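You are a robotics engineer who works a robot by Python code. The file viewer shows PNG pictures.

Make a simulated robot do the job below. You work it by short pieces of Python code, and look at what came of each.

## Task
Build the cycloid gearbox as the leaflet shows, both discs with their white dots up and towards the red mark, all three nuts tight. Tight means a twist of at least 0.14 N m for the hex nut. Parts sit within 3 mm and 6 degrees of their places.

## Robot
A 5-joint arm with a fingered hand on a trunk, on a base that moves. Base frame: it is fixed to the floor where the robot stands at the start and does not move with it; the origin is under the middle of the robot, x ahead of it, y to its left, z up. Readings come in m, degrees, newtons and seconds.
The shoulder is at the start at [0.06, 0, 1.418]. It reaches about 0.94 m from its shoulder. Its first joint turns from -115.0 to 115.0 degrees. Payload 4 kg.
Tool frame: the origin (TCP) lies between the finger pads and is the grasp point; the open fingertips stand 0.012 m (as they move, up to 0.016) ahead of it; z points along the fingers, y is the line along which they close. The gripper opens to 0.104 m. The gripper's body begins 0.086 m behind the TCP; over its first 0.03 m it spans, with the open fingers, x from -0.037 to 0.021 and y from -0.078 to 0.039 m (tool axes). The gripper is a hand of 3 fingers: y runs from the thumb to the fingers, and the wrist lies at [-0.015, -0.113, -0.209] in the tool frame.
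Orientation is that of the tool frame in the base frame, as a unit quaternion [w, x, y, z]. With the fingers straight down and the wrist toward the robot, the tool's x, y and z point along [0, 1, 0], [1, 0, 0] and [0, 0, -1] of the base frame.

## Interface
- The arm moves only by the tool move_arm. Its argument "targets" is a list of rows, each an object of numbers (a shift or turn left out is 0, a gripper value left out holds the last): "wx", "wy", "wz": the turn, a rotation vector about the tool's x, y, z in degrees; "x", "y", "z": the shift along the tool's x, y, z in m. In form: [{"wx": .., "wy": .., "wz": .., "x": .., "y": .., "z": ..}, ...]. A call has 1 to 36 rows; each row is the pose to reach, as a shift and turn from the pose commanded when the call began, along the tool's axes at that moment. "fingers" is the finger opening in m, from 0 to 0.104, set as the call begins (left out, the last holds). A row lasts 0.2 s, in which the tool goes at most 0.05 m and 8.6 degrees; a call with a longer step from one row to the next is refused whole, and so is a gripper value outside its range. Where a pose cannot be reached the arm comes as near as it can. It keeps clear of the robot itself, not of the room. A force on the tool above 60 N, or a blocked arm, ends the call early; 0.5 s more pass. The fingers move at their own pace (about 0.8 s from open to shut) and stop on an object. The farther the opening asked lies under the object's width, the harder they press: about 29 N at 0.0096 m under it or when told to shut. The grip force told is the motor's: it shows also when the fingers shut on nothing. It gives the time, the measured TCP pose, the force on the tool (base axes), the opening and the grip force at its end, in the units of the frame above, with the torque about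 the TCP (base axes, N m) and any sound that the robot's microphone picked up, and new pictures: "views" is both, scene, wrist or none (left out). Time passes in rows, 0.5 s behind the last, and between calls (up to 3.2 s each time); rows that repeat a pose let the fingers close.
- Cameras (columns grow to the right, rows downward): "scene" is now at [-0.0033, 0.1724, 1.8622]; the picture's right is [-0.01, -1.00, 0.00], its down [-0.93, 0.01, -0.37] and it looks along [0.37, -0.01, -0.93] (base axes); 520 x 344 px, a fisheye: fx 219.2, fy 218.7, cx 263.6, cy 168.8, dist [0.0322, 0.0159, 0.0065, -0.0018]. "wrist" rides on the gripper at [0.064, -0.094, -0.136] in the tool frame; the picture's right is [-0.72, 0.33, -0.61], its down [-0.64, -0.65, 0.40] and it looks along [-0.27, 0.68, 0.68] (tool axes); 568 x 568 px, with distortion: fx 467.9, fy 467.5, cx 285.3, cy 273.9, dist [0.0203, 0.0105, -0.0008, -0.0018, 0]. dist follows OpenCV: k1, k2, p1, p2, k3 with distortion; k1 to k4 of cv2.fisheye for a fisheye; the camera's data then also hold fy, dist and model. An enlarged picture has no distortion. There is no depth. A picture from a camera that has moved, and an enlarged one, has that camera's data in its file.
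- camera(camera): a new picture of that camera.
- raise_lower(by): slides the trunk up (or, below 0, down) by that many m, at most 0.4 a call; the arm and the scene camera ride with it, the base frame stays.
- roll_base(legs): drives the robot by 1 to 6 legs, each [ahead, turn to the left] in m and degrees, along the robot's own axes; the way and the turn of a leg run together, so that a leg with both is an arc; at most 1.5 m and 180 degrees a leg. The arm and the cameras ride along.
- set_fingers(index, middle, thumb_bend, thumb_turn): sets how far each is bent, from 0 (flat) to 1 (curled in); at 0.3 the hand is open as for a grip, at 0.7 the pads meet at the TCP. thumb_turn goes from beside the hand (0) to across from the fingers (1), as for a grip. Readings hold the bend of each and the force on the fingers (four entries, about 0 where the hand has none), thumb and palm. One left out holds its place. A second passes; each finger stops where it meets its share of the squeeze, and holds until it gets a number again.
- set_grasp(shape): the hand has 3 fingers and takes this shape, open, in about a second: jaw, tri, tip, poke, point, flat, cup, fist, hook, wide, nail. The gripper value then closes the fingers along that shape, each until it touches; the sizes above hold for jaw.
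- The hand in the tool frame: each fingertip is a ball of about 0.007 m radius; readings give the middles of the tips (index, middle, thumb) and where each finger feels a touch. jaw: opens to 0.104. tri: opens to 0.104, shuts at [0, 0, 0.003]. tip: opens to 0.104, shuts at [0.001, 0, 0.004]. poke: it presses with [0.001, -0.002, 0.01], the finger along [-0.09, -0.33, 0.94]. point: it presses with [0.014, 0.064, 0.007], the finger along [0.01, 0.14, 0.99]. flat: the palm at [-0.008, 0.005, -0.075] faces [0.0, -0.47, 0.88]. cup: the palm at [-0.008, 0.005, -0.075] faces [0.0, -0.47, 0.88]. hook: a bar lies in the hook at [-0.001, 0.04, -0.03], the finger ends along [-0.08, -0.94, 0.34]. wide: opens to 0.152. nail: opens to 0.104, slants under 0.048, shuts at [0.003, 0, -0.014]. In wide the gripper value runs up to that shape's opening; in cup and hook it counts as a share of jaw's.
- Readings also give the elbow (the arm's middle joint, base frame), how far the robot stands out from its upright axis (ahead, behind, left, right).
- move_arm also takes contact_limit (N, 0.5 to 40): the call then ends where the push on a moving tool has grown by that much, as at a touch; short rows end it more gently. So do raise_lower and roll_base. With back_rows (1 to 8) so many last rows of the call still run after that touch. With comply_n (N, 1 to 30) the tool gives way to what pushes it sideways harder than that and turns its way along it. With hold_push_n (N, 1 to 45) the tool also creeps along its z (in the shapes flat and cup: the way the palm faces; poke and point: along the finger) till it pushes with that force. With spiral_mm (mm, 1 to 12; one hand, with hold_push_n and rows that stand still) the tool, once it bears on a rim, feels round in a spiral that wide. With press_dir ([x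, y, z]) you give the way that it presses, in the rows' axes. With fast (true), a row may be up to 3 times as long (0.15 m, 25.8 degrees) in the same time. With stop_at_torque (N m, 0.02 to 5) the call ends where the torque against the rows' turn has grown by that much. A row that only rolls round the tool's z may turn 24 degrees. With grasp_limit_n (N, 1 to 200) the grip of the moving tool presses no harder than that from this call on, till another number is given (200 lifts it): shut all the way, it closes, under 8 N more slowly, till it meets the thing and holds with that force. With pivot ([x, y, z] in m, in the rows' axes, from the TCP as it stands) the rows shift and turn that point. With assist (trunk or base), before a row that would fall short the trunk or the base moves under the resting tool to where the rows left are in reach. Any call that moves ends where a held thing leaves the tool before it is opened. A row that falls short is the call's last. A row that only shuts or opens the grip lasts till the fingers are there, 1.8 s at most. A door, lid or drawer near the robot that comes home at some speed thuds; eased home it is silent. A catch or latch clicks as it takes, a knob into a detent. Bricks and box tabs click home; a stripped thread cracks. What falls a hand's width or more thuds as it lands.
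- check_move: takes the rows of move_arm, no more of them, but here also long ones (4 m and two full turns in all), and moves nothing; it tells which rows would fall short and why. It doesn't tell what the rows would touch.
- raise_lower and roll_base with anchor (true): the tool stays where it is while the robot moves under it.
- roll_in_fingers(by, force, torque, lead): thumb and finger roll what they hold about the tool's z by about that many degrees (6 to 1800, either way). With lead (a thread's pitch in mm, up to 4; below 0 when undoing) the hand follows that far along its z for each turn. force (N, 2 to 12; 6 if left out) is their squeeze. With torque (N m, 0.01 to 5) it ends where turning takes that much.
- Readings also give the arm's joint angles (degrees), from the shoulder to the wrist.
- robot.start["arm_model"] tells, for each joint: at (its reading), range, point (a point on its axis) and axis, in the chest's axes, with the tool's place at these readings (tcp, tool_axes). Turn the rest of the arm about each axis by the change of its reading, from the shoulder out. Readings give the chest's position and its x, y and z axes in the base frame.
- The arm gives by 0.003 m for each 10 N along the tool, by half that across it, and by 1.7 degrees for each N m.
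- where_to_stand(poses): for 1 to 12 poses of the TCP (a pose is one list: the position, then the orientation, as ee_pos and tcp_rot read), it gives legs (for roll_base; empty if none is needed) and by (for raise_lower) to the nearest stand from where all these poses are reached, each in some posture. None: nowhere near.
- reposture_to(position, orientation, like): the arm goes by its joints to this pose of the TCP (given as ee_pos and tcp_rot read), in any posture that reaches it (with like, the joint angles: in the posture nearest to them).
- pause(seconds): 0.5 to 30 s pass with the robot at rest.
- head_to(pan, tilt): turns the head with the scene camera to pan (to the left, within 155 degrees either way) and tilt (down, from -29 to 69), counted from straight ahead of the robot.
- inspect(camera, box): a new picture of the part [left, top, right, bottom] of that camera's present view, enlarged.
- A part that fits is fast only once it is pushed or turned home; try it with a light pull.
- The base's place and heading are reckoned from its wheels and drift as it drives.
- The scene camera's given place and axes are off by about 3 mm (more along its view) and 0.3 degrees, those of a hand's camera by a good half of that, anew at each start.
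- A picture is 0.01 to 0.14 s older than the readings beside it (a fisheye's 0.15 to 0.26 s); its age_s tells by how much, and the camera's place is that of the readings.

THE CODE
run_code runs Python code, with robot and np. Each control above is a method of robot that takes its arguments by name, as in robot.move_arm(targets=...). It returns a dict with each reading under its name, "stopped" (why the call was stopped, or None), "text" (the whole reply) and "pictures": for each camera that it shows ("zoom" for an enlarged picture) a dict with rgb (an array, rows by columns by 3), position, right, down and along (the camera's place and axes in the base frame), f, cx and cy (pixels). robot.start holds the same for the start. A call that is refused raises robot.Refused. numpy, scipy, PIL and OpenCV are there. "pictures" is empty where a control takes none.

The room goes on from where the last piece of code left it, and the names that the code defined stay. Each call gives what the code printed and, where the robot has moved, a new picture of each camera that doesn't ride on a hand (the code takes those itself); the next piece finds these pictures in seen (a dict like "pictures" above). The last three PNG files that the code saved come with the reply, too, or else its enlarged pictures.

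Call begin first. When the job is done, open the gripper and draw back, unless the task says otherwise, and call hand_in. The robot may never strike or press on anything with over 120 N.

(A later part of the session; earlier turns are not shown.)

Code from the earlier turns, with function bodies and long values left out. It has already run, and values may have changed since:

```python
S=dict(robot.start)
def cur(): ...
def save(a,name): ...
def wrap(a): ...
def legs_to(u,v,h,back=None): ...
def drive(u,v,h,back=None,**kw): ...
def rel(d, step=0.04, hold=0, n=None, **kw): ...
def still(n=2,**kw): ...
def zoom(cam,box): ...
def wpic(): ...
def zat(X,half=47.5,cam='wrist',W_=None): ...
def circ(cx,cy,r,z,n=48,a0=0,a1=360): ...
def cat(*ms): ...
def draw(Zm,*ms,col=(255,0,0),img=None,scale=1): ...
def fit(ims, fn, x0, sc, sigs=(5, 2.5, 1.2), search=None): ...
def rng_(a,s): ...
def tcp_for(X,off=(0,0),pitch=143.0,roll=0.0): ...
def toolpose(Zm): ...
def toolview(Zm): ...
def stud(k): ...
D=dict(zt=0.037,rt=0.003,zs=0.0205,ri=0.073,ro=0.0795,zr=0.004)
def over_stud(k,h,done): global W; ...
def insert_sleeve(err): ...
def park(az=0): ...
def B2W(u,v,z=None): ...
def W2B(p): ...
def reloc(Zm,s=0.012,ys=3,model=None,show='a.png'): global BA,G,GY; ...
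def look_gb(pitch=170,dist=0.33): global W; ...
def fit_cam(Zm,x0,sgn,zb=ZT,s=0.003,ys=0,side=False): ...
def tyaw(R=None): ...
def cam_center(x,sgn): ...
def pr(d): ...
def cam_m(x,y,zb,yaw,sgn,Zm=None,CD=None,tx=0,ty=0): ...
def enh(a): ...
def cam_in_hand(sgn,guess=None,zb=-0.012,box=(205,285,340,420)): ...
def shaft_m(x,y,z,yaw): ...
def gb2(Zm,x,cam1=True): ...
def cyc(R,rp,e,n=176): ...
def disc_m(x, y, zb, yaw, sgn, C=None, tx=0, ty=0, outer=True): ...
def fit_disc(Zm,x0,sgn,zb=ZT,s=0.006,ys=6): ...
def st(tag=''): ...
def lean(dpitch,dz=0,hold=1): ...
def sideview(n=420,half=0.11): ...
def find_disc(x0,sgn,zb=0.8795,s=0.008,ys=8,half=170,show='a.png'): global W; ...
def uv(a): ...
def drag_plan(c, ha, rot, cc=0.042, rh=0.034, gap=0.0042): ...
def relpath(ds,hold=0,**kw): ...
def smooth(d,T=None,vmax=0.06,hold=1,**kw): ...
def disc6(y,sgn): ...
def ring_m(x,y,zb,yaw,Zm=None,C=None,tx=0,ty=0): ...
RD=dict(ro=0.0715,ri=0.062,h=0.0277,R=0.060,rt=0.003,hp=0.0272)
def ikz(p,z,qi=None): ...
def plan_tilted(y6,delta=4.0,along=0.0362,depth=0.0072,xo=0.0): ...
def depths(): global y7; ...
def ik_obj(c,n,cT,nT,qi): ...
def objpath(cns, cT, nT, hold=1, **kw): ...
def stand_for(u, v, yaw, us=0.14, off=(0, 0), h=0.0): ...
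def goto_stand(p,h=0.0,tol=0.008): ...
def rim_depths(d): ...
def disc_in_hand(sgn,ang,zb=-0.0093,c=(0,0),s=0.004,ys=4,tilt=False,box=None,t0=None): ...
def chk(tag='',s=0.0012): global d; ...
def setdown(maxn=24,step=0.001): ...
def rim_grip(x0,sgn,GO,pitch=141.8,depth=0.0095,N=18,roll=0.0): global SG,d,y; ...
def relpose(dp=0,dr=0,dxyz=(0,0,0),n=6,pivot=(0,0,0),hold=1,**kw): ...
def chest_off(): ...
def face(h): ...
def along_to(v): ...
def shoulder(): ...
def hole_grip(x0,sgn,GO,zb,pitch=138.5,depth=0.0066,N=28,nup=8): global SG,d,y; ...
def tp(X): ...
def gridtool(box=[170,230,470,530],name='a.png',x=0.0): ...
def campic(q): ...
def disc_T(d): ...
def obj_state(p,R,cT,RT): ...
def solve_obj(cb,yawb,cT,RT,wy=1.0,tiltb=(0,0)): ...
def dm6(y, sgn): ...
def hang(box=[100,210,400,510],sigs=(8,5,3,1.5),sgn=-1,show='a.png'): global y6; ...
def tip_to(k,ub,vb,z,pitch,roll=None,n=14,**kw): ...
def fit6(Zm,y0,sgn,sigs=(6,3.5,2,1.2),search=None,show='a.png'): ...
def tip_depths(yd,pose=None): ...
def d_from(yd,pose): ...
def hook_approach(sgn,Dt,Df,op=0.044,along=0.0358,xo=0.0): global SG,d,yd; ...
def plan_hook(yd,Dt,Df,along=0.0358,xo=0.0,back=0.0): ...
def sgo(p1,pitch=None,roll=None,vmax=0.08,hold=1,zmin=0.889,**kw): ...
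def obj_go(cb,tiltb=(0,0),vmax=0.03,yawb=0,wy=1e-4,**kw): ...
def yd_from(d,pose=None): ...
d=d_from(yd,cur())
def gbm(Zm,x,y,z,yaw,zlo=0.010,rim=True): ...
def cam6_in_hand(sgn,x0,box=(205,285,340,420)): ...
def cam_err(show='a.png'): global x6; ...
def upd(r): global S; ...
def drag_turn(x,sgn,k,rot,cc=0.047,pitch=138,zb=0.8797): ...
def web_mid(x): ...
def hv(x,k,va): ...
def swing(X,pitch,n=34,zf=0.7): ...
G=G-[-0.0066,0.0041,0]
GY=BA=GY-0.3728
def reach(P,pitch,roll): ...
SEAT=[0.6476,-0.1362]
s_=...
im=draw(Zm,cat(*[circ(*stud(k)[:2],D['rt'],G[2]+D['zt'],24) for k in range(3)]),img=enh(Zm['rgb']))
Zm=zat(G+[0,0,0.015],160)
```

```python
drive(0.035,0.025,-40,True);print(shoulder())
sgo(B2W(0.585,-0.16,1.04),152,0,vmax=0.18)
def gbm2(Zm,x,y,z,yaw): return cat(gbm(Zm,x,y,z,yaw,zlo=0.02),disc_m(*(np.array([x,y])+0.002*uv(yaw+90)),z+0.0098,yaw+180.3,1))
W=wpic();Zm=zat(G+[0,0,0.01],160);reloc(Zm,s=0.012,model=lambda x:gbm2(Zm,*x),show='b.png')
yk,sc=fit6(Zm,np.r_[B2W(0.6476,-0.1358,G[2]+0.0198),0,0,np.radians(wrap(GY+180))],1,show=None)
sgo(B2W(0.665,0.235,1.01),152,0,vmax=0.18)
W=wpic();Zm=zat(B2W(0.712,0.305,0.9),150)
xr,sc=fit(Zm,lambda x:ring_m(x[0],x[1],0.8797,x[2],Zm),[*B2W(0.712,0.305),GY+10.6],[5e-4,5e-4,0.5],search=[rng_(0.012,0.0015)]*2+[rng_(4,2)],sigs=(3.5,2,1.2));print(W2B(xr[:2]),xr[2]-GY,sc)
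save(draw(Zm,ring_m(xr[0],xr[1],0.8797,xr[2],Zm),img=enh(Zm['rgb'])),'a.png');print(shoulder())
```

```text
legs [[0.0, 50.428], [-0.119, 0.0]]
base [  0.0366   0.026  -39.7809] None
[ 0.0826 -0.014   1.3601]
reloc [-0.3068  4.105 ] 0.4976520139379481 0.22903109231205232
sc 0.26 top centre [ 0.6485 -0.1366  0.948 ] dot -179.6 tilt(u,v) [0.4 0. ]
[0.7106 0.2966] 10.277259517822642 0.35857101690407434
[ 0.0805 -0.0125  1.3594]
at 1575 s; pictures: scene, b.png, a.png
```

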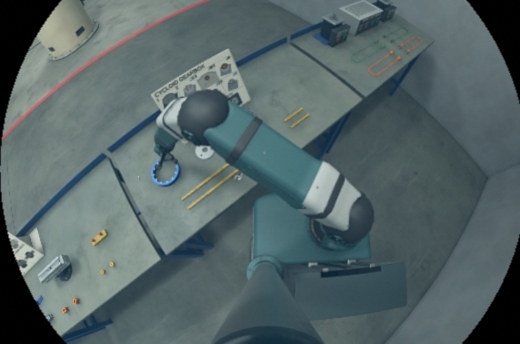

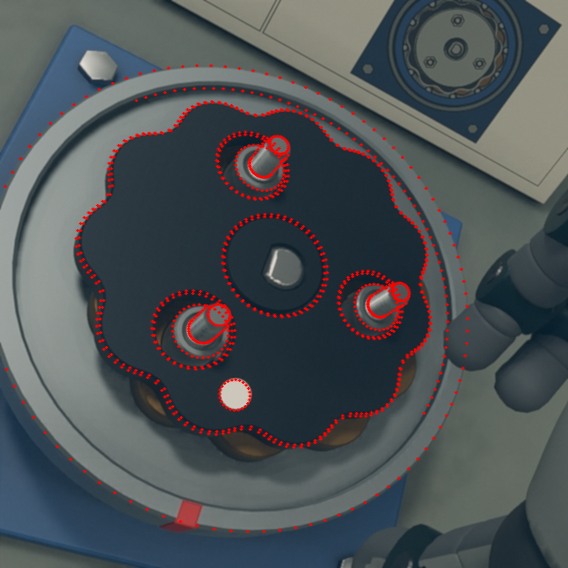

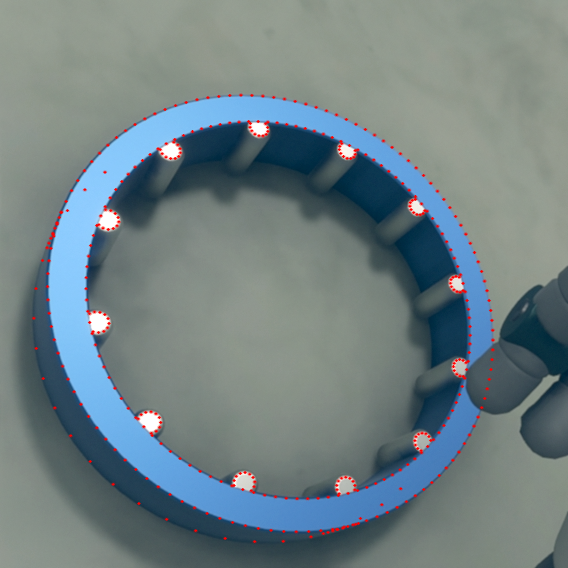

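```python
still(4,fingers=0.070,grasp_limit_n=28);print(S['fingertips'])
ZRT=0.8797+RD['h']
P=tcp_for([*xr[:2],ZRT+0.022],(-0.0012,-0.003,0),143,0);sgo(P,143,0,vmax=0.08)
Zm=zoom('wrist',[20,130,450,560]);x2,sc=fit(Zm,lambda x:ring_m(x[0],x[1],0.8797,x[2],Zm),xr,[5e-4,5e-4,0.5],search=[rng_(0.003,0.0015)]*2,sigs=(3.5,2,1.2));pt,Rt=toolpose(Zm)
e=x2[:2]-(pt+Rt@[-0.0012,-0.003,0])[:2];print(sc,e,wrap(x2[2]-tyaw(Rt)))
rel([*e,0]);r=rel([0,0,ZRT-0.008+0.0035-pt[2]],step=0.002,contact_limit=3.5);st()
for op in (0.08,0.088,0.094,0.099,0.104):
    still(4,fingers=op);st(str(op))
Zm=zoom('wrist',[20,130,450,560]);save(enh(Zm['rgb']),'a.png')
```

```text
[[0.0064, 0.0424, 0.0044], [-0.0111, 0.0424, 0.0038], [-0.0004, -0.0423, 0.0034]]
0.21066380467576365 [0.0022 0.0025] -14.846409938660798
STOP stopped in row 14: the force on the tool changed by as much as was asked; the commanded pose now lies on the row's line, as far along as the tool got
 z 0.9076 mF None op 0.0694 gf 0.0 ff [0.0, 1.8, 0.0, 0.1, 0.1] touch [None, [-0.0148, 0.0507, 0.0003], None] tips [[0.0064, 0.0424, 0.0044], [-0.0004, -0.0423, 0.0034]]
0.08 z 0.9074 mF [-1.03, -0.52, 0.64] op 0.0807 gf 0.0 ff [0.2, 0.0, 0.0, 0.0, 0.1] touch [[0.0093, 0.0545, 0.0026], None, None] tips [[0.0058, 0.047, 0.0042], [0.0, -0.0488, 0.0027]]
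0.088 z 0.9072 mF [-0.79, -1.04, -0.29] op 0.0894 gf 0.1 ff [4.1, 0.0, 0.0, 0.0, 3.3] touch [[0.0086, 0.0572, 0.0016], None, [0.0044, -0.0578, 0.0025]] tips [[0.0055, 0.0502, 0.0042], [0.0002, -0.0508, 0.0044]]
0.094 z 0.9071 mF [0.03, -0.12, -0.68] op 0.0946 gf 0.0 ff [10.9, 0.7, 0.0, 0.1, 12.3] touch [[0.009, 0.057, 0.0102], [-0.0117, 0.0623, -0.0009], [0.0044, -0.0592, 0.0022]] tips [[0.0059, 0.049, 0.0056], [0.0002, -0.0508, 0.0044]]
0.099 z 0.9071 mF [-0.51, -0.56, -0.26] op 0.0957 gf 0.1 ff [19.8, 3.4, 0.0, 0.0, 22.4] touch [[0.0087, 0.0601, 0.0068], [-0.0106, 0.0674, -0.001], [0.0046, -0.0555, 0.0017]] tips [[0.0061, 0.0551, 0.0039], [0.002, -0.046, 0.0038]]
0.104 z 0.9076 mF [0.16, -0.87, 0.27] op 0.0977 gf 0.0 ff [22.7, 4.4, 0.1, 0.0, 25.0] touch [[0.0087, 0.0608, 0.0056], [-0.0125, 0.0682, -0.0007], [0.0054, -0.0545, 0.0033]] tips [[0.0066, 0.0548, 0.0038], [0.0018, -0.0462, 0.0054]]
at 1598 s; pictures: scene, a.png
```

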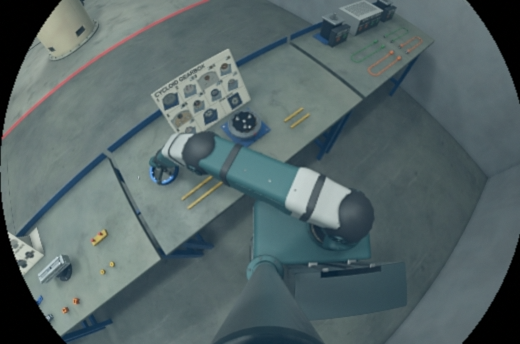

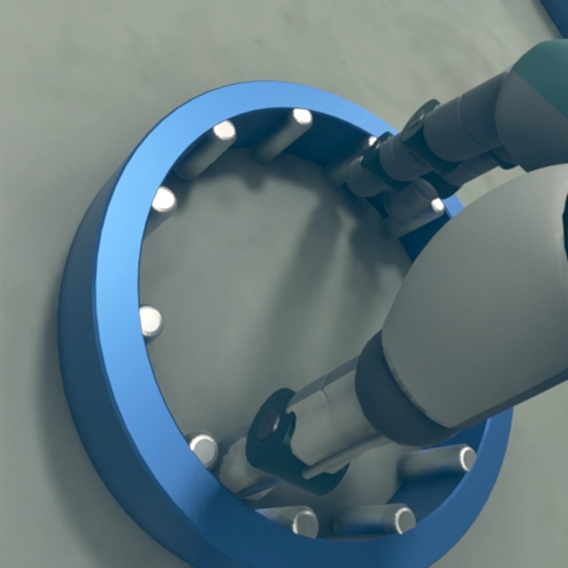

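```python
for i in range(6):
    r=rel([0,0,0.0015],hold=2);st('up')
    if S['finger forces'][4]<5: break
def ring6(Zm,x0,sigs=(3.5,2,1.2),search=None,show='a.png'):
    f_=lambda x:ring_m(x[0],x[1],x[3],x[2],None,None,x[4],x[5])
    x,sc=fit(Zm,f_,x0,[5e-4,5e-4,0.5,5e-4,0.5,0.5],sigs=sigs,search=search)
    if show: save(draw(Zm,f_(x),img=enh(Zm['rgb'])),show)
    return x,sc
def ring_in_hand(x0,box=[20,130,450,560],**kw):
    Zm=zoom('wrist',box);T=toolview(Zm);x,sc=ring6(T,x0,**kw)
    print('ring c',np.round([x[0]*1e3,-x[1]*1e3],2),'pin ang %.2f'%(((x[2]+90)+15)%30-15),'zb %.2f'%(x[3]*1e3),'tilt',np.round(x[4:],2),'sc %.2f'%sc);return x
rh=ring_in_hand([-0.001,0.0,-90-15,-0.028,0,0],search=[rng_(0.006,0.0015)]*2+[rng_(4,2)])
```

```text
up z 0.9071 mF [-0.17, -0.23, -3.66] op 0.0979 gf 0.0 ff [23.5, 0.9, 0.0, 0.1, 23.8] touch [[0.0084, 0.0618, 0.0063], [-0.0136, 0.066, -0.0008], [0.0059, -0.0538, 0.0032]] tips [[0.0066, 0.0548, 0.0038], [0.0018, -0.0462, 0.0054]]
up z 0.9073 mF [-0.03, 0.06, -4.92] op 0.0975 gf 0.1 ff [24.2, 1.6, 0.0, 0.0, 25.0] touch [[0.009, 0.061, 0.0057], [-0.0138, 0.0658, -0.0001], [0.0062, -0.0537, 0.005]] tips [[0.0066, 0.0548, 0.0038], [0.0018, -0.0462, 0.0054]]
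up z 0.9099 mF [-0.07, 0.19, -4.63] op 0.0975 gf 0.1 ff [25.9, 2.1, 0.0, 0.1, 27.2] touch [[0.0091, 0.0613, 0.0048], [-0.013, 0.0666, -0.0003], [0.005, -0.0546, 0.0037]] tips [[0.0063, 0.0537, 0.0045], [0.002, -0.0469, 0.005]]
up z 0.9115 mF [0.27, -0.08, -4.82] op 0.0969 gf 0.0 ff [23.8, 3.2, 0.0, 0.0, 26.0] touch [[0.0088, 0.0605, 0.0055], [-0.0122, 0.0666, 0.0005], [0.0046, -0.0551, 0.0032]] tips [[0.0063, 0.0537, 0.0045], [0.0008, -0.047, 0.0045]]
up z 0.9132 mF [-0.14, 0.18, -4.55] op 0.0976 gf 0.0 ff [26.0, 2.8, 0.0, 0.0, 28.2] touch [[0.0086, 0.0598, 0.0048], [-0.0115, 0.0673, 0.0015], [0.0048, -0.0558, 0.0034]] tips [[0.0063, 0.0537, 0.0045], [0.0029, -0.0476, 0.0044]]
up z 0.9141 mF [-0.13, -0.48, -4.15] op 0.097 gf 0.0 ff [29.3, 4.2, 0.1, 0.0, 33.1] touch [[0.0083, 0.0607, 0.004], [-0.0107, 0.0684, 0.0008], [0.0046, -0.0562, 0.0029]] tips [[0.0063, 0.0537, 0.0045], [0.0012, -0.0476, 0.0048]]
ring c [-1.45  6.7 ] pin ang 12.67 zb -29.02 tilt [-0.16 -5.53] sc 0.23
at 1606 s; pictures: scene, a.png
```

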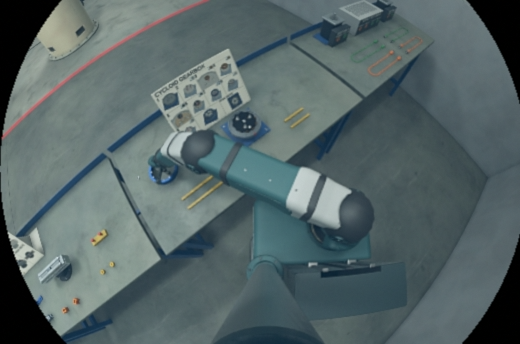

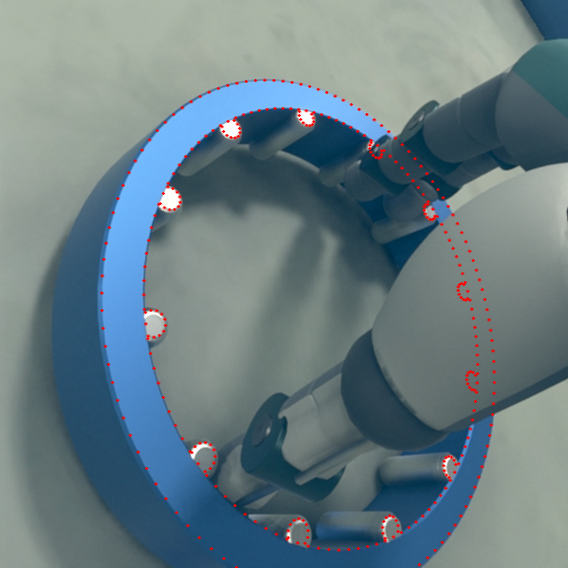

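```python
setdown(maxn=12)
still(5,fingers=0.07);st();r=rel([0,0,0.03],step=0.006,contact_limit=4)
upd(robot.set_grasp(shape='tip'));print(S['fingertips'],S['bend']);still(4,fingers=0.078);print(S['fingertips'],S['bend'])
Zm=zoom('wrist',[20,130,450,560]);x2,sc=fit(Zm,lambda x:ring_m(x[0],x[1],0.8797,x[2],Zm),x2,[5e-4,5e-4,0.5],search=[rng_(0.009,0.0015)]*2+[rng_(4,2)],sigs=(3.5,2,1.2));pt,Rt=toolpose(Zm)
e=x2[:2]-(pt+Rt@[0,0,0])[:2];print(sc,e,wrap(x2[2]-tyaw(Rt)),W2B(x2[:2]),x2[2]-GY)
save(draw(Zm,ring_m(x2[0],x2[1],0.8797,x2[2],Zm),img=enh(Zm['rgb'])),'a.png')
```

```text
down z 0.9084 mF [-0.95, 0.75, -0.43] op 0.0975 gf 0.0 ff [24.8, 11.6, 0.0, 0.0, 33.9] touch [[0.0077, 0.0604, 0.004], [-0.0102, 0.0671, 0.0013], [0.0057, -0.0555, 0.0032]] tips [[0.0061, 0.0545, 0.0039], [0.0024, -0.0474, 0.0051]]
 z 0.9072 mF [0.0, 0.59, 0.14] op 0.0691 gf 0.0 ff [0.0, 0.1, 0.0, 0.0, 0.0] touch None tips [[0.0064, 0.0418, 0.0043], [0.0, -0.0412, 0.0023]]
[[-0.0004, 0.0585, 0.0019], [-0.0094, -0.0031, -0.045], [-0.0002, -0.059, 0.0013]] [0.31, 0.92, 0.35, 0.98]
[[-0.0005, 0.0451, 0.0036], [-0.0091, -0.0041, -0.047], [0.0002, -0.0473, 0.0029]] [0.4, 0.93, 0.41, 1.0]
0.21670635820051026 [0.008  0.0003] -16.800475883607817 [0.7212 0.296 ] 8.070030815922664
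at 1621 s; pictures: scene, a.png
```

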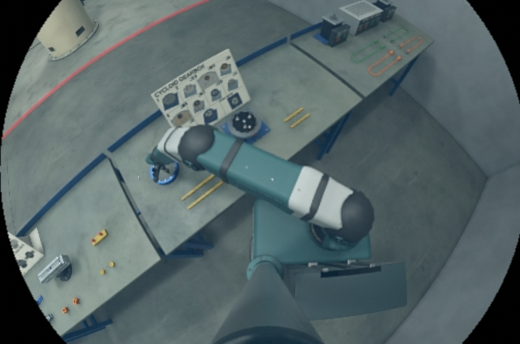

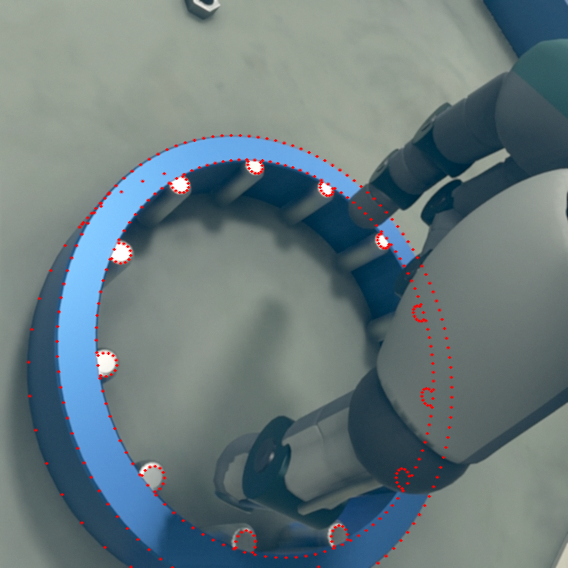

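```python
e=x2[:2]-(pt+Rt@[0,0.001,0])[:2];rel([*e,0],hold=1)
Zm=zoom('wrist',[20,130,450,560]);x2,sc=fit(Zm,lambda x:ring_m(x[0],x[1],0.8797,x[2],Zm),x2,[5e-4,5e-4,0.5],sigs=(3.5,2,1.2));pt,Rt=toolpose(Zm)
e=x2[:2]-(pt+Rt@[0,0.001,0])[:2];print(sc,e,wrap(x2[2]-tyaw(Rt)))
rel([*e,0]);r=rel([0,0,ZRT-0.008+0.0032-pt[2]],step=0.002,contact_limit=3.5);st()
for op in (0.086,0.092,0.098,0.104):
    still(4,fingers=op);st(str(op))
print(S['bend'])
rh=ring_in_hand([0,0.0,-90-16.4,-0.0228,0,0],search=[rng_(0.003,0.0015)]*2+[rng_(2,2)])
```

```text
0.23850024388426397 [0.0007 0.0005] -16.885784882617116
 z 0.9013 mF None op 0.0759 gf 0.1 ff [0.1, 0.0, 0.1, 0.1, 0.0] touch None tips [[0.0007, 0.0459, 0.0029], [0.0002, -0.0473, 0.0029]]
0.086 z 0.9013 mF [-0.24, -0.05, -0.34] op 0.084 gf 0.0 ff [0.0, 0.0, 0.0, 0.0, 0.0] touch None tips [[-0.0002, 0.0494, 0.0041], [0.0004, -0.0504, 0.0035]]
0.092 z 0.9013 mF [0.19, 0.29, 0.24] op 0.0903 gf 0.1 ff [0.0, 0.0, 0.0, 0.0, 0.6] touch [None, None, [0.0043, -0.0616, 0.0006]] tips [[0.0002, 0.0535, 0.0041], [-0.0007, -0.054, 0.0027]]
0.098 z 0.9022 mF [-0.28, 0.05, -0.04] op 0.09 gf 0.0 ff [4.6, 0.0, 0.0, 0.1, 4.9] touch [[0.0036, 0.0627, 0.0078], None, [0.0044, -0.0608, 0.0016]] tips [[-0.0001, 0.0549, 0.0049], [0.0015, -0.0532, 0.0013]]
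0.104 z 0.9026 mF [0.0, -1.14, 0.22] op 0.0848 gf 0.1 ff [3.0, 0.0, 0.0, 0.0, 4.2] touch [[-0.0005, 0.0643, 0.0022], None, [0.0026, -0.0573, -0.0052]] tips [[0.0005, 0.0577, 0.0017], [0.0029, -0.0488, 0.0014]]
[0.31, 0.93, 0.37, 0.97]
ring c [1.28 4.5 ] pin ang 12.32 zb -23.44 tilt [-0.25  0.04] sc 0.24
at 1638 s; pictures: scene, a.png
```

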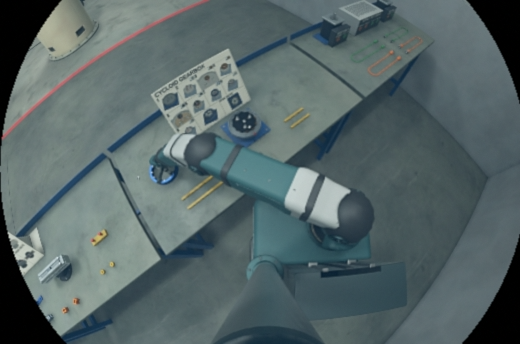

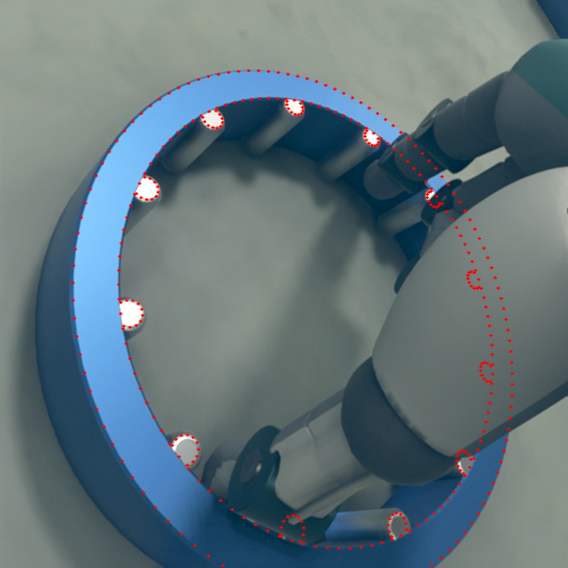

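```python
for b_ in (0.28,0.22,0.16):
    upd(robot.set_fingers(index=b_,thumb_bend=b_+0.02));st(str(b_));print(S['bend'])
    if min(S['finger forces'][0],S['finger forces'][4])>18: break
rh=ring_in_hand(rh,search=[rng_(0.003,0.0015)]*2+[rng_(2,2)])
```

```text
0.28 z 0.901 mF [-0.11, -0.44, 0.21] op 0.0931 gf 6.9 ff [6.4, 0.1, 0.1, 0.0, 7.9] touch [[-0.0045, 0.063, 0.0068], None, [0.018, -0.0585, 0.0009]] tips [[-0.0003, 0.0562, 0.003], [0.0126, -0.0513, 0.0033]]
[0.32, 0.93, 0.36, 0.94]
0.22 z 0.901 mF [0.51, 0.09, 0.25] op 0.0932 gf 9.8 ff [9.9, 0.0, 0.1, 0.0, 10.2] touch [[-0.0011, 0.0622, 0.004], None, [0.0178, -0.0586, 0.0003]] tips [[0.0011, 0.056, 0.0036], [0.0129, -0.0531, 0.0027]]
[0.33, 0.93, 0.35, 0.97]
0.16 z 0.901 mF [1.22, -0.37, 0.35] op 0.0933 gf 15.8 ff [16.0, 0.0, 0.0, 0.0, 16.2] touch [[-0.0002, 0.0577, 0.0022], None, [0.0191, -0.0653, 0.0054]] tips [[0.0039, 0.0498, 0.004], [0.0143, -0.0569, 0.0026]]
[0.36, 0.93, 0.33, 0.97]
ring c [ 6.3  -3.33] pin ang 11.31 zb -21.94 tilt [1.06 0.16] sc 0.25
at 1644 s; pictures: scene, a.png
```

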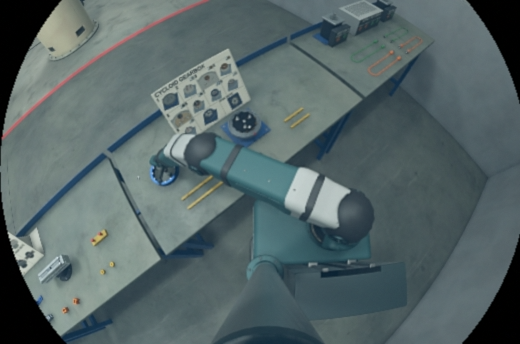

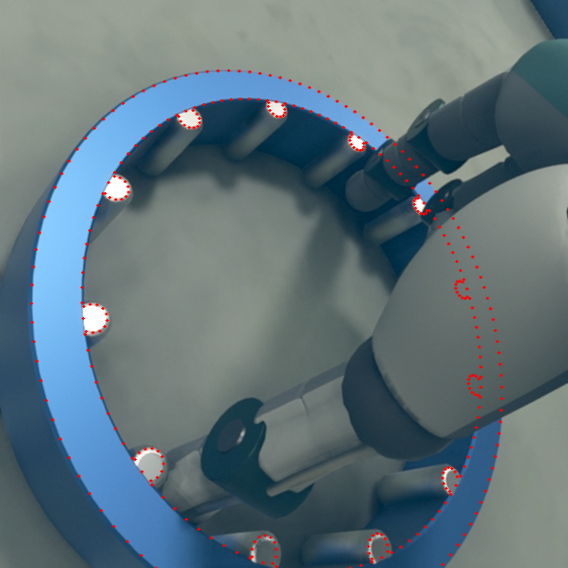

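```python
upd(robot.set_fingers(index=0.10,thumb_bend=0.12));st();rh=ring_in_hand(rh,search=[rng_(0.003,0.0015)]*2+[rng_(2,2)])
for i in range(6):
    r=rel([0,0,0.002],hold=2);st('up');rh=ring_in_hand(rh,sigs=(5,3.5,2,1.2))
    if S['finger forces'][4]<5: break
```

```text
z 0.9018 mF [1.16, 0.02, 0.39] op 0.0927 gf 18.2 ff [15.5, 0.0, 0.0, 0.1, 21.0] touch [[0.0025, 0.0539, 0.0095], None, [0.0266, -0.0666, 0.0033]] tips [[0.0056, 0.0484, 0.0067], [0.0215, -0.0585, 0.0003]]
ring c [11.55 -6.06] pin ang 8.84 zb -20.50 tilt [2.46 0.03] sc 0.26
up z 0.9021 mF [0.75, 0.49, -1.95] op 0.0929 gf 17.8 ff [15.1, 0.0, 0.0, 0.0, 19.1] touch [[0.0023, 0.0542, 0.009], None, [0.026, -0.0667, 0.0022]] tips [[0.0056, 0.0468, 0.0067], [0.0211, -0.059, -0.0007]]
ring c [11.58 -6.61] pin ang 8.57 zb -20.27 tilt [ 2.56 -0.08] sc 0.25
up z 0.9032 mF [0.24, 0.22, -5.01] op 0.0928 gf 17.4 ff [15.1, 0.1, 0.0, 0.1, 18.8] touch [[0.0022, 0.0526, 0.0079], None, [0.0268, -0.067, 0.0026]] tips [[0.0056, 0.0468, 0.0067], [0.0207, -0.0596, -0.0012]]
ring c [12.03 -7.34] pin ang 8.34 zb -20.30 tilt [ 2.82 -0.87] sc 0.25
up z 0.9031 mF [0.05, 0.26, -5.26] op 0.0928 gf 17.6 ff [15.4, 0.0, 0.1, 0.0, 18.7] touch [[0.0025, 0.0529, 0.0086], None, [0.0261, -0.0678, 0.0006]] tips [[0.0064, 0.0455, 0.0053], [0.0207, -0.0596, -0.0012]]
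ring c [11.93 -7.65] pin ang 8.52 zb -20.32 tilt [ 2.97 -0.93] sc 0.25
up z 0.9075 mF [-0.2, -0.12, -4.44] op 0.0928 gf 16.9 ff [15.2, 0.0, 0.1, 0.1, 18.7] touch [[0.0016, 0.053, 0.0063], None, [0.0259, -0.0688, 0.0013]] tips [[0.0064, 0.0455, 0.0053], [0.0207, -0.0596, -0.0012]]
ring c [11.9  -7.84] pin ang 8.50 zb -20.35 tilt [ 2.96 -0.98] sc 0.25
up z 0.9109 mF [-0.34, 0.11, -5.17] op 0.0928 gf 16.9 ff [15.0, 0.0, 0.1, 0.0, 18.3] touch [[0.0022, 0.0523, 0.0065], None, [0.0273, -0.0692, 0.0013]] tips [[0.0064, 0.0455, 0.0053], [0.0207, -0.0596, -0.0012]]
ring c [12.18 -8.06] pin ang 8.45 zb -20.38 tilt [ 2.99 -1.54] sc 0.25
up z 0.9139 mF [-0.39, 0.26, -4.51] op 0.0928 gf 16.5 ff [15.1, 0.0, 0.1, 0.0, 18.5] touch [[0.0011, 0.0525, 0.0052], None, [0.027, -0.0691, 0.0004]] tips [[0.0064, 0.0455, 0.0053], [0.0204, -0.0611, -0.002]]
ring c [12.29 -8.49] pin ang 8.30 zb -20.29 tilt [ 3.12 -2.1 ] sc 0.25
at 1650 s; pictures: scene, a.png
```

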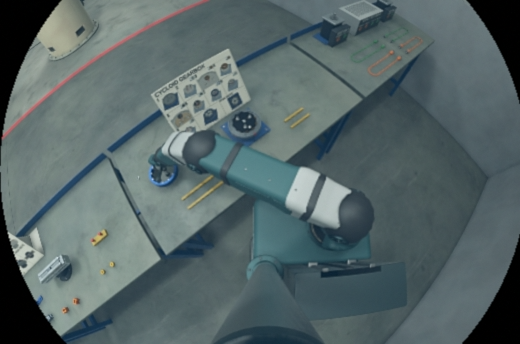

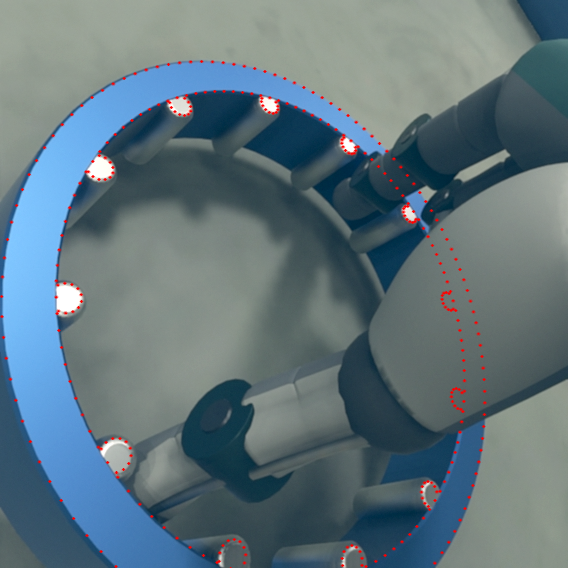

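```python
for dd in ([0,0,0.005],[-0.015,-0.02,0],[0.0,0.0,0.01],[0.01,0.01,-0.01]):
    smooth(dd,vmax=0.03);print(S['finger forces'],S['fingertips'][0],S['fingertips'][2],S['bend']);rh=ring_in_hand(rh,sigs=(5,3.5,2,1.2))
    if S['finger forces'][4]<5: break
```

```text
[14.9, 0.1, 0.1, 0.0, 18.2, 0.1] [0.0064, 0.0448, 0.0058] [0.0204, -0.0611, -0.002] [0.38, 0.93, 0.21, 0.95]
ring c [12.83 -8.5 ] pin ang 8.50 zb -20.42 tilt [ 2.87 -3.55] sc 0.24
[15.1, 0.0, 0.0, 0.0, 18.5, 0.0] [0.0064, 0.0448, 0.0058] [0.0204, -0.0611, -0.002] [0.38, 0.93, 0.21, 0.95]
ring c [13.59 -8.53] pin ang 8.51 zb -20.39 tilt [ 2.59 -5.96] sc 0.24
[14.9, 0.0, 0.1, 0.0, 18.5, 0.0] [0.0064, 0.0448, 0.0058] [0.0217, -0.0608, -0.0006] [0.38, 0.93, 0.21, 0.95]
ring c [14.21 -8.4 ] pin ang 8.39 zb -20.44 tilt [ 2.35 -7.61] sc 0.23
[15.3, 0.0, 0.0, 0.1, 18.9, 0.0] [0.0064, 0.0448, 0.0058] [0.0214, -0.0605, -0.0006] [0.38, 0.93, 0.21, 0.95]
ring c [14.71 -8.55] pin ang 8.56 zb -20.33 tilt [ 2.14 -9.46] sc 0.22
at 1655 s; pictures: scene, a.png
```

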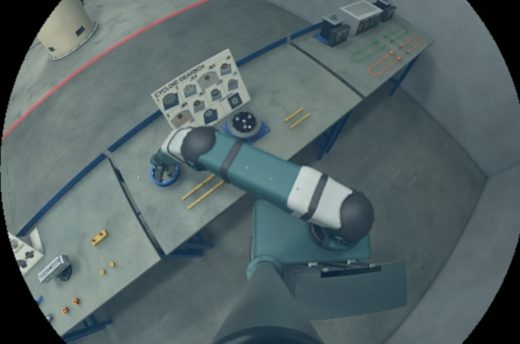

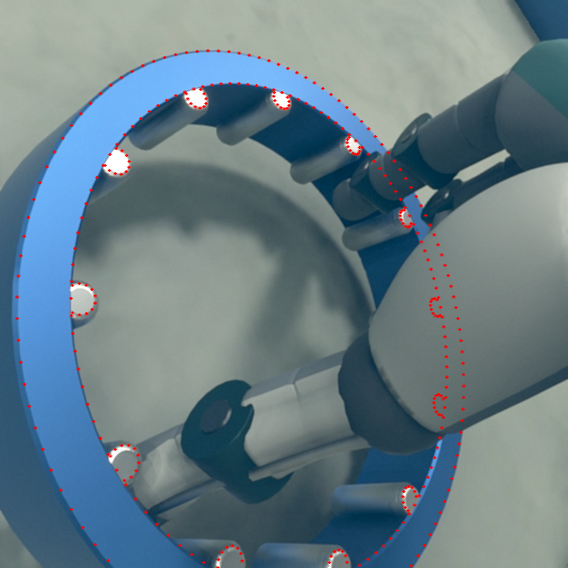

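```python
smooth([0,0,-0.006],vmax=0.01);setdown(maxn=22);rh=ring_in_hand(rh+[0,0,0,0,0,8],sigs=(7,5,3.5,2,1.2))
for i in range(4):
    if abs(rh[5])<1.2: break
    rel([0,0,-0.001],hold=2);rh=ring_in_hand(rh,sigs=(5,3.5,2,1.2));print(S['mean force'])
    if S['mean force'][2]>4: break
upd(robot.set_fingers(index=0.42,thumb_bend=0.42));st();r=rel([0,0,0.035],step=0.006,contact_limit=4)
upd(robot.set_grasp(shape='wide'));print(S['fingertips'],S['bend'])
for op in (0.12,0.104,0.09,0.066):
    still(4,fingers=op);print(op,S['fingertips'],S['bend'])
Zm=zoom('wrist',[20,130,450,560]);p_,R_=cur();c_=p_+R_@[rh[0],-rh[1],0]
x2,sc=fit(Zm,lambda x:ring_m(x[0],x[1],0.8797,x[2],Zm),[c_[0],c_[1],tyaw()+8.5],[5e-4,5e-4,0.5],search=[rng_(0.009,0.0015)]*2+[rng_(4,2)],sigs=(3.5,2,1.2));pt,Rt=toolpose(Zm)
print(sc,wrap(x2[2]-tyaw(Rt)),W2B(x2[:2]),x2[2]-GY)
save(draw(Zm,ring_m(x2[0],x2[1],0.8797,x2[2],Zm),img=enh(Zm['rgb'])),'a.png')
```

```text
down z 0.9039 mF [-0.88, -0.15, 0.7] op 0.0928 gf 17.5 ff [16.3, 0.0, 0.0, 0.0, 18.6] touch [[0.0011, 0.0517, 0.0064], None, [0.0259, -0.0686, 0.0014]] tips [[0.0057, 0.0453, 0.0057], [0.0205, -0.0602, -0.0008]]
ring c [11.82 -8.63] pin ang 8.58 zb -20.65 tilt [ 3.33 -0.72] sc 0.24
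 z 0.9021 mF [-0.84, -1.07, -0.28] op 0.0928 gf 0.5 ff [1.5, 0.0, 0.0, 0.1, 0.3] touch [[0.0038, 0.0592, 0.0084], None, [0.0153, -0.0627, 0.0082]] tips [[0.0086, 0.0516, 0.0052], [0.0092, -0.0555, 0.003]]
STOP stopped in row 5: the held thing left the tool; the commanded pose is now the measured one
[[0.0065, 0.0818, -0.0148], [-0.0113, 0.077, -0.0093], [-0.0013, -0.0828, -0.014]] [0.15, 0.2, 0.0, 1.0]
0.12 [[0.0056, 0.0658, -0.001], [-0.0108, 0.0672, -0.0006], [0.0002, -0.0655, -0.0028]] [0.27, 0.26, 0.05, 0.98]
0.104 [[0.0057, 0.0575, 0.0024], [-0.0109, 0.0588, 0.0039], [-0.0007, -0.0593, 0.0014]] [0.32, 0.3, 0.35, 0.97]
0.09 [[0.0061, 0.0531, 0.0043], [-0.0112, 0.0518, 0.004], [-0.0005, -0.0528, 0.0028]] [0.35, 0.35, 0.34, 0.97]
0.066 [[0.006, 0.0396, 0.0034], [-0.0107, 0.0393, 0.0036], [-0.0001, -0.041, 0.0032]] [0.45, 0.45, 0.46, 1.0]
0.2303305158673108 15.167312919207518 [0.7108 0.2982] 39.47054171454276
at 1675 s; pictures: scene, a.png
```

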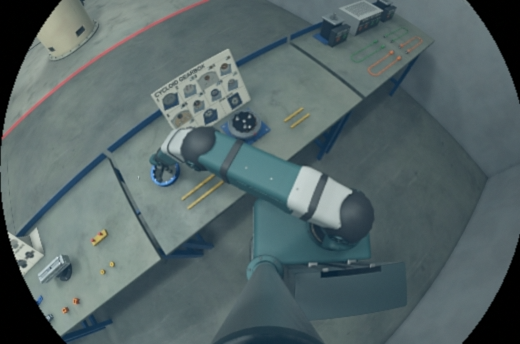

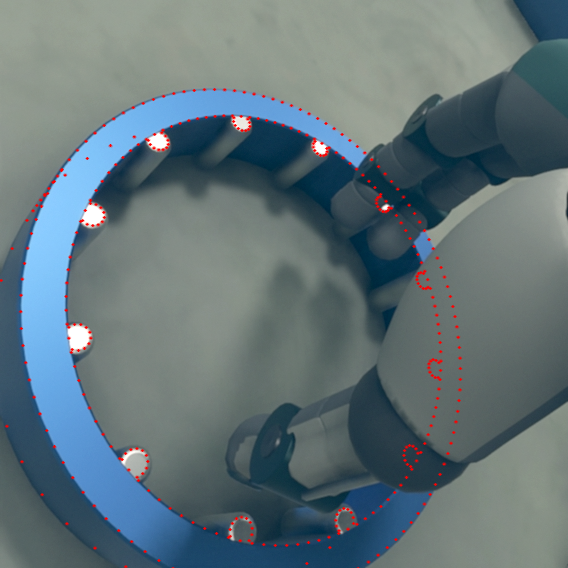

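```python
off=np.array([0.0008,0.004,0])
e=x2[:2]-(pt+Rt@off)[:2];rel([*e,0],hold=1)
Zm=zoom('wrist',[20,130,450,560]);x2,sc=fit(Zm,lambda x:ring_m(x[0],x[1],0.8797,x[2],Zm),x2,[5e-4,5e-4,0.5],sigs=(3.5,2,1.2));pt,Rt=toolpose(Zm)
e=x2[:2]-(pt+Rt@off)[:2];print(sc,e,wrap(x2[2]-tyaw(Rt)),pt[2])
rel([*e,0]);r=rel([0,0,ZRT-0.009+0.0035-pt[2]],step=0.002,contact_limit=3.5);st()
for op in (0.078,0.086,0.094,0.102,0.110,0.118):
    still(4,fingers=op);st(str(op))
    if S['finger forces'][4]>27: break
print(S['bend'],S['fingertips'])
rh=ring_in_hand([0,-0.004,-90+15,-0.0222,0,0],search=[rng_(0.0045,0.0015)]*2+[rng_(4,2)])
```

```text
0.21271976040233512 [0.0002 0.0006] 15.118676239194826 0.9198798010340589
 z 0.9029 mF None op 0.0644 gf 0.0 ff [0.1, 2.0, 0.0, 0.1, 0.1] touch [None, [-0.0138, 0.0568, -0.004], None] tips [[0.006, 0.0396, 0.0034], [-0.0001, -0.041, 0.0032]]
0.078 z 0.9019 mF [-1.7, -0.45, 1.79] op 0.0805 gf 2.2 ff [0.0, 3.3, 0.0, 0.1, 2.3] touch [None, [-0.0149, 0.0624, -0.0046], [0.0015, -0.0549, -0.0023]] tips [[0.0061, 0.0456, 0.0038], [0.0001, -0.0451, 0.0034]]
0.086 z 0.902 mF [-0.44, 1.27, 2.62] op 0.0866 gf 0.0 ff [0.0, 5.9, 0.1, 0.0, 6.9] touch [None, [-0.0142, 0.0606, -0.0033], [0.0042, -0.0554, 0.0028]] tips [[0.0057, 0.0499, 0.0042], [-0.0001, -0.0483, 0.0042]]
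0.094 z 0.9016 mF [-0.12, 0.92, 1.55] op 0.0925 gf 0.2 ff [1.7, 4.8, 0.0, 0.0, 3.8] touch [[0.0103, 0.0577, 0.0021], [-0.0108, 0.0658, -0.0062], [0.0044, -0.0576, 0.0019]] tips [[0.006, 0.0524, 0.0052], [0.0, -0.049, 0.0034]]
0.102 z 0.9013 mF [-0.89, -0.1, 1.33] op 0.0937 gf 0.0 ff [2.5, 4.5, 0.0, 0.1, 7.7] touch [[0.0099, 0.0587, 0.0009], [-0.0113, 0.0672, -0.0059], [0.0035, -0.0555, 0.0028]] tips [[0.0065, 0.0531, 0.0036], [0.0004, -0.0482, 0.004]]
0.11 z 0.9016 mF [-0.98, -0.68, 0.31] op 0.103 gf 0.0 ff [17.1, 18.5, 0.0, 0.1, 36.3] touch [[0.0096, 0.0649, -0.0017], [-0.0123, 0.0716, -0.0057], [0.0062, -0.0494, 0.0035]] tips [[0.0058, 0.0585, 0.0021], [0.0031, -0.0426, 0.0059]]
[0.31, 0.28, 0.32, 0.99] [[0.0058, 0.0585, 0.0021], [-0.011, 0.0625, 0.0036], [0.0031, -0.0426, 0.0059]]
ring c [-2.35 11.84] pin ang -11.51 zb -22.45 tilt [-0.23 -0.13] sc 0.17
at 1689 s; pictures: scene, a.png
```

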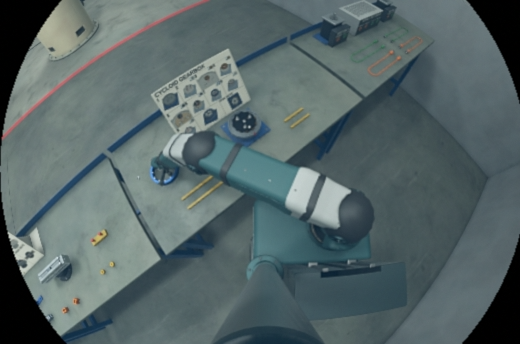

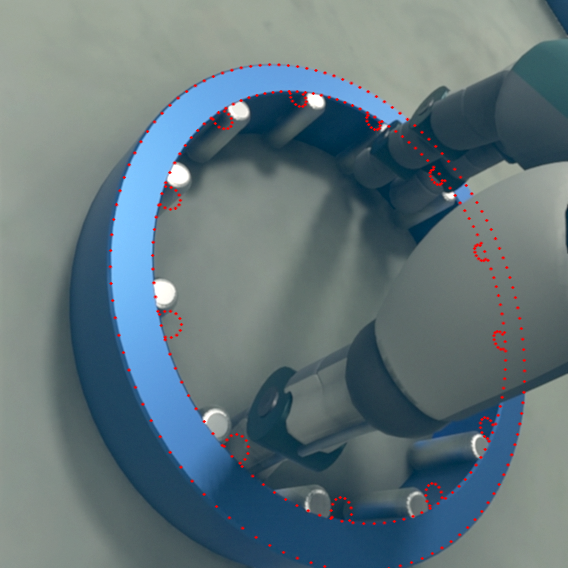

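```python
rh[2]=-90+12;rh=ring_in_hand(rh,search=[[0],[0],rng_(4,1)])
for i in range(4):
    r=rel([0,0,0.002],hold=2);st('up');rh=ring_in_hand(rh,sigs=(5,3.5,2,1.2))
    if S['finger forces'][4]<5: break
for dd in ([0,0,0.005],[-0.015,-0.02,0],[0.0,0.0,0.01],[0.01,0.01,-0.01]):
    if S['finger forces'][4]<5: break
    smooth(dd,vmax=0.03);print(S['finger forces'],S['fingertips'],S['bend']);rh=ring_in_hand(rh,sigs=(5,3.5,2,1.2))
```

```text
ring c [-2.19 12.14] pin ang 11.58 zb -22.82 tilt [-0.37  0.03] sc 0.24
up z 0.9022 mF [-0.42, 0.24, -2.39] op 0.1043 gf 0.1 ff [16.4, 16.5, 0.0, 0.0, 32.5] touch [[0.0095, 0.0653, -0.0004], [-0.0119, 0.0726, -0.0063], [0.0071, -0.0499, 0.0032]] tips [[0.0058, 0.0585, 0.0021], [0.0031, -0.0426, 0.0059]]
ring c [-2.02 11.97] pin ang 11.52 zb -22.57 tilt [-0.05 -0.18] sc 0.24
up z 0.9036 mF [0.12, 0.1, -4.34] op 0.1027 gf 0.0 ff [16.1, 17.4, 0.0, 0.0, 32.9] touch [[0.0087, 0.0652, -0.0008], [-0.0119, 0.0708, -0.0057], [0.0061, -0.0495, 0.004]] tips [[0.0058, 0.0585, 0.0021], [0.0016, -0.042, 0.0064]]
ring c [-2.09 11.95] pin ang 11.84 zb -23.11 tilt [-0.17 -1.19] sc 0.24
up z 0.9055 mF [0.13, 0.02, -4.2] op 0.1019 gf 0.0 ff [16.2, 14.4, 0.0, 0.1, 30.7] touch [[0.0093, 0.0636, 0.0074], [-0.0128, 0.0717, -0.0041], [0.0063, -0.05, 0.006]] tips [[0.0059, 0.0583, 0.0027], [0.0016, -0.0431, 0.0063]]
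ring c [-1.53 10.97] pin ang 11.83 zb -23.18 tilt [ 0.45 -2.9 ] sc 0.24
up z 0.909 mF [-0.19, 0.2, -4.94] op 0.102 gf 0.0 ff [22.5, 11.4, 0.0, 0.1, 33.5] touch [[0.0091, 0.0666, 0.0058], [-0.0118, 0.0723, -0.0031], [0.007, -0.0494, 0.0044]] tips [[0.0062, 0.0601, 0.0021], [0.0035, -0.0404, 0.0056]]
ring c [-0.52 13.42] pin ang 11.41 zb -24.57 tilt [-0.15 -3.67] sc 0.23
[27.9, 6.1, 0.0, 0.0, 33.7, 0.0] [[0.0055, 0.0586, 0.0024], [-0.0107, 0.0627, 0.002], [0.003, -0.0434, 0.0056]] [0.32, 0.28, 0.33, 0.96]
ring c [ 0.22 10.89] pin ang 11.69 zb -25.14 tilt [ 0.99 -6.81] sc 0.22
[24.1, 5.8, 0.0, 0.1, 29.6, 0.0] [[0.0061, 0.0567, 0.003], [-0.0113, 0.0611, 0.0032], [0.002, -0.0461, 0.0046]] [0.33, 0.29, 0.32, 0.98]
ring c [0.01 8.15] pin ang 11.60 zb -25.27 tilt [ 2.23 -7.04] sc 0.22
[29.7, 2.0, 0.0, 0.0, 32.0, 0.0] [[0.006, 0.0574, 0.0021], [-0.011, 0.0632, 0.0014], [0.0019, -0.0452, 0.0052]] [0.33, 0.28, 0.32, 1.0]
ring c [3.24 8.52] pin ang 11.67 zb -25.69 tilt [  2.64 -14.44] sc 0.19
[25.7, 5.8, 0.0, 0.1, 31.4, 0.0] [[0.0062, 0.0567, 0.0033], [-0.0115, 0.0616, 0.0019], [0.0016, -0.0461, 0.0055]] [0.34, 0.29, 0.33, 0.97]
ring c [-0.91  7.13] pin ang 11.90 zb -26.55 tilt [ 3.21 -4.88] sc 0.23
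at 1711 s; pictures: scene, a.png
```

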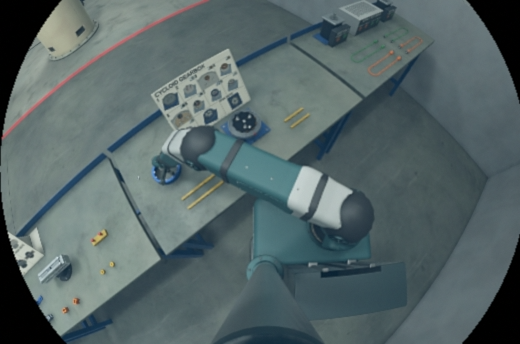

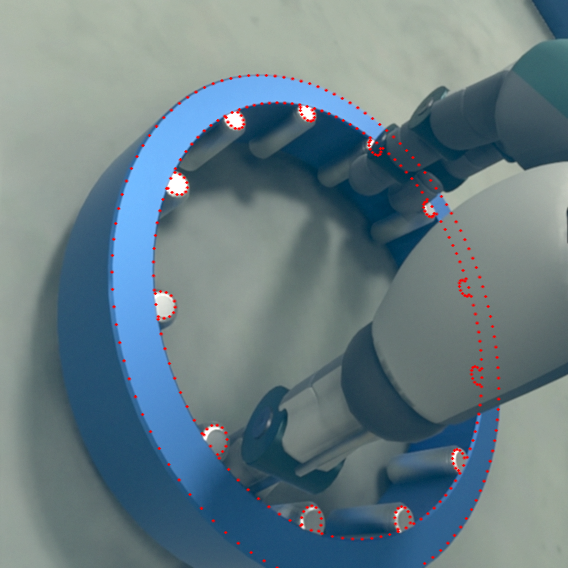

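```python
setdown(maxn=14);rel([0,0,-0.002],hold=2);st()
still(5,fingers=0.066);st();r=rel([0,0,0.05],step=0.006,contact_limit=4);print(cur()[0][2])
assert cur()[0][2]>0.94
for i_,t_,tt in [(0.4,0.4,1.0),(0.35,0.35,1.0),(0.3,0.3,1.0),(0.22,0.22,1.0),(0.12,0.12,1.0),(0.3,0.3,0.9)]:
    upd(robot.set_fingers(index=i_,middle=0.93,thumb_bend=t_,thumb_turn=tt));print(i_,t_,tt,S['fingertips'],S['bend'])
Zm=zoom('wrist',[20,130,450,560]);p_,R_=cur()
x2,sc=fit(Zm,lambda x:ring_m(x[0],x[1],0.8797,x[2],Zm),[p_[0],p_[1],tyaw()+12],[5e-4,5e-4,0.5],search=[rng_(0.012,0.0015)]*2+[rng_(4,2)],sigs=(3.5,2,1.2));pt,Rt=toolpose(Zm)
print(sc,wrap(x2[2]-tyaw(Rt)),W2B(x2[:2]),x2[2]-GY)
save(draw(Zm,ring_m(x2[0],x2[1],0.8797,x2[2],Zm),img=enh(Zm['rgb'])),'a.png')
```

```text
down z 0.9115 mF [-0.93, -0.23, -0.12] op 0.1027 gf 0.0 ff [25.5, 8.9, 0.1, 0.0, 30.8] touch [[0.0087, 0.063, 0.0065], [-0.0152, 0.0701, 0.0028], [0.0059, -0.0521, 0.0034]] tips [[0.0058, 0.0579, 0.0021], [0.0024, -0.0447, 0.0052]]
 z 0.9101 mF [0.89, -0.24, 1.07] op 0.1067 gf 0.0 ff [23.6, 8.8, 0.0, 0.0, 31.4] touch [[0.0076, 0.0627, 0.0039], [-0.0152, 0.069, 0.0035], [0.0041, -0.0527, 0.0029]] tips [[0.0057, 0.0573, 0.0005], [0.001, -0.0459, 0.0055]]
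 z 0.9085 mF [0.26, -0.21, 0.51] op 0.0681 gf 0.0 ff [0.1, 0.0, 0.1, 0.1, 0.0] touch None tips [[0.0058, 0.0396, 0.004], [0.0002, -0.041, 0.0029]]
0.9589
0.4 0.4 1.0 [[0.0055, 0.0464, 0.0037], [-0.01, -0.0068, -0.0156], [-0.0006, -0.0474, 0.0028]] [0.4, 0.79, 0.4, 0.99]
0.35 0.35 1.0 [[0.006, 0.0517, 0.0039], [-0.0103, -0.014, -0.044], [0.0008, -0.0532, 0.0028]] [0.35, 0.92, 0.35, 0.98]
0.3 0.3 1.0 [[0.0058, 0.0555, 0.0039], [-0.0105, -0.0135, -0.0453], [-0.0003, -0.059, 0.0]] [0.31, 0.93, 0.35, 0.98]
0.22 0.22 1.0 [[0.0071, 0.0657, 0.0004], [-0.0105, -0.0135, -0.0453], [0.0011, -0.0663, -0.0017]] [0.24, 0.93, 0.26, 0.97]
0.12 0.12 1.0 [[0.0084, 0.077, -0.0065], [-0.0105, -0.0135, -0.0453], [0.0005, -0.0739, -0.0044]] [0.16, 0.93, 0.13, 0.96]
0.3 0.3 0.9 [[0.006, 0.0573, 0.0034], [-0.0105, -0.0135, -0.0453], [0.0162, -0.0615, 0.0009]] [0.31, 0.93, 0.29, 0.89]
0.25063599550637217 11.927293753089259 [0.709  0.2893] 36.69622640561851
at 1729 s; pictures: scene, a.png
```

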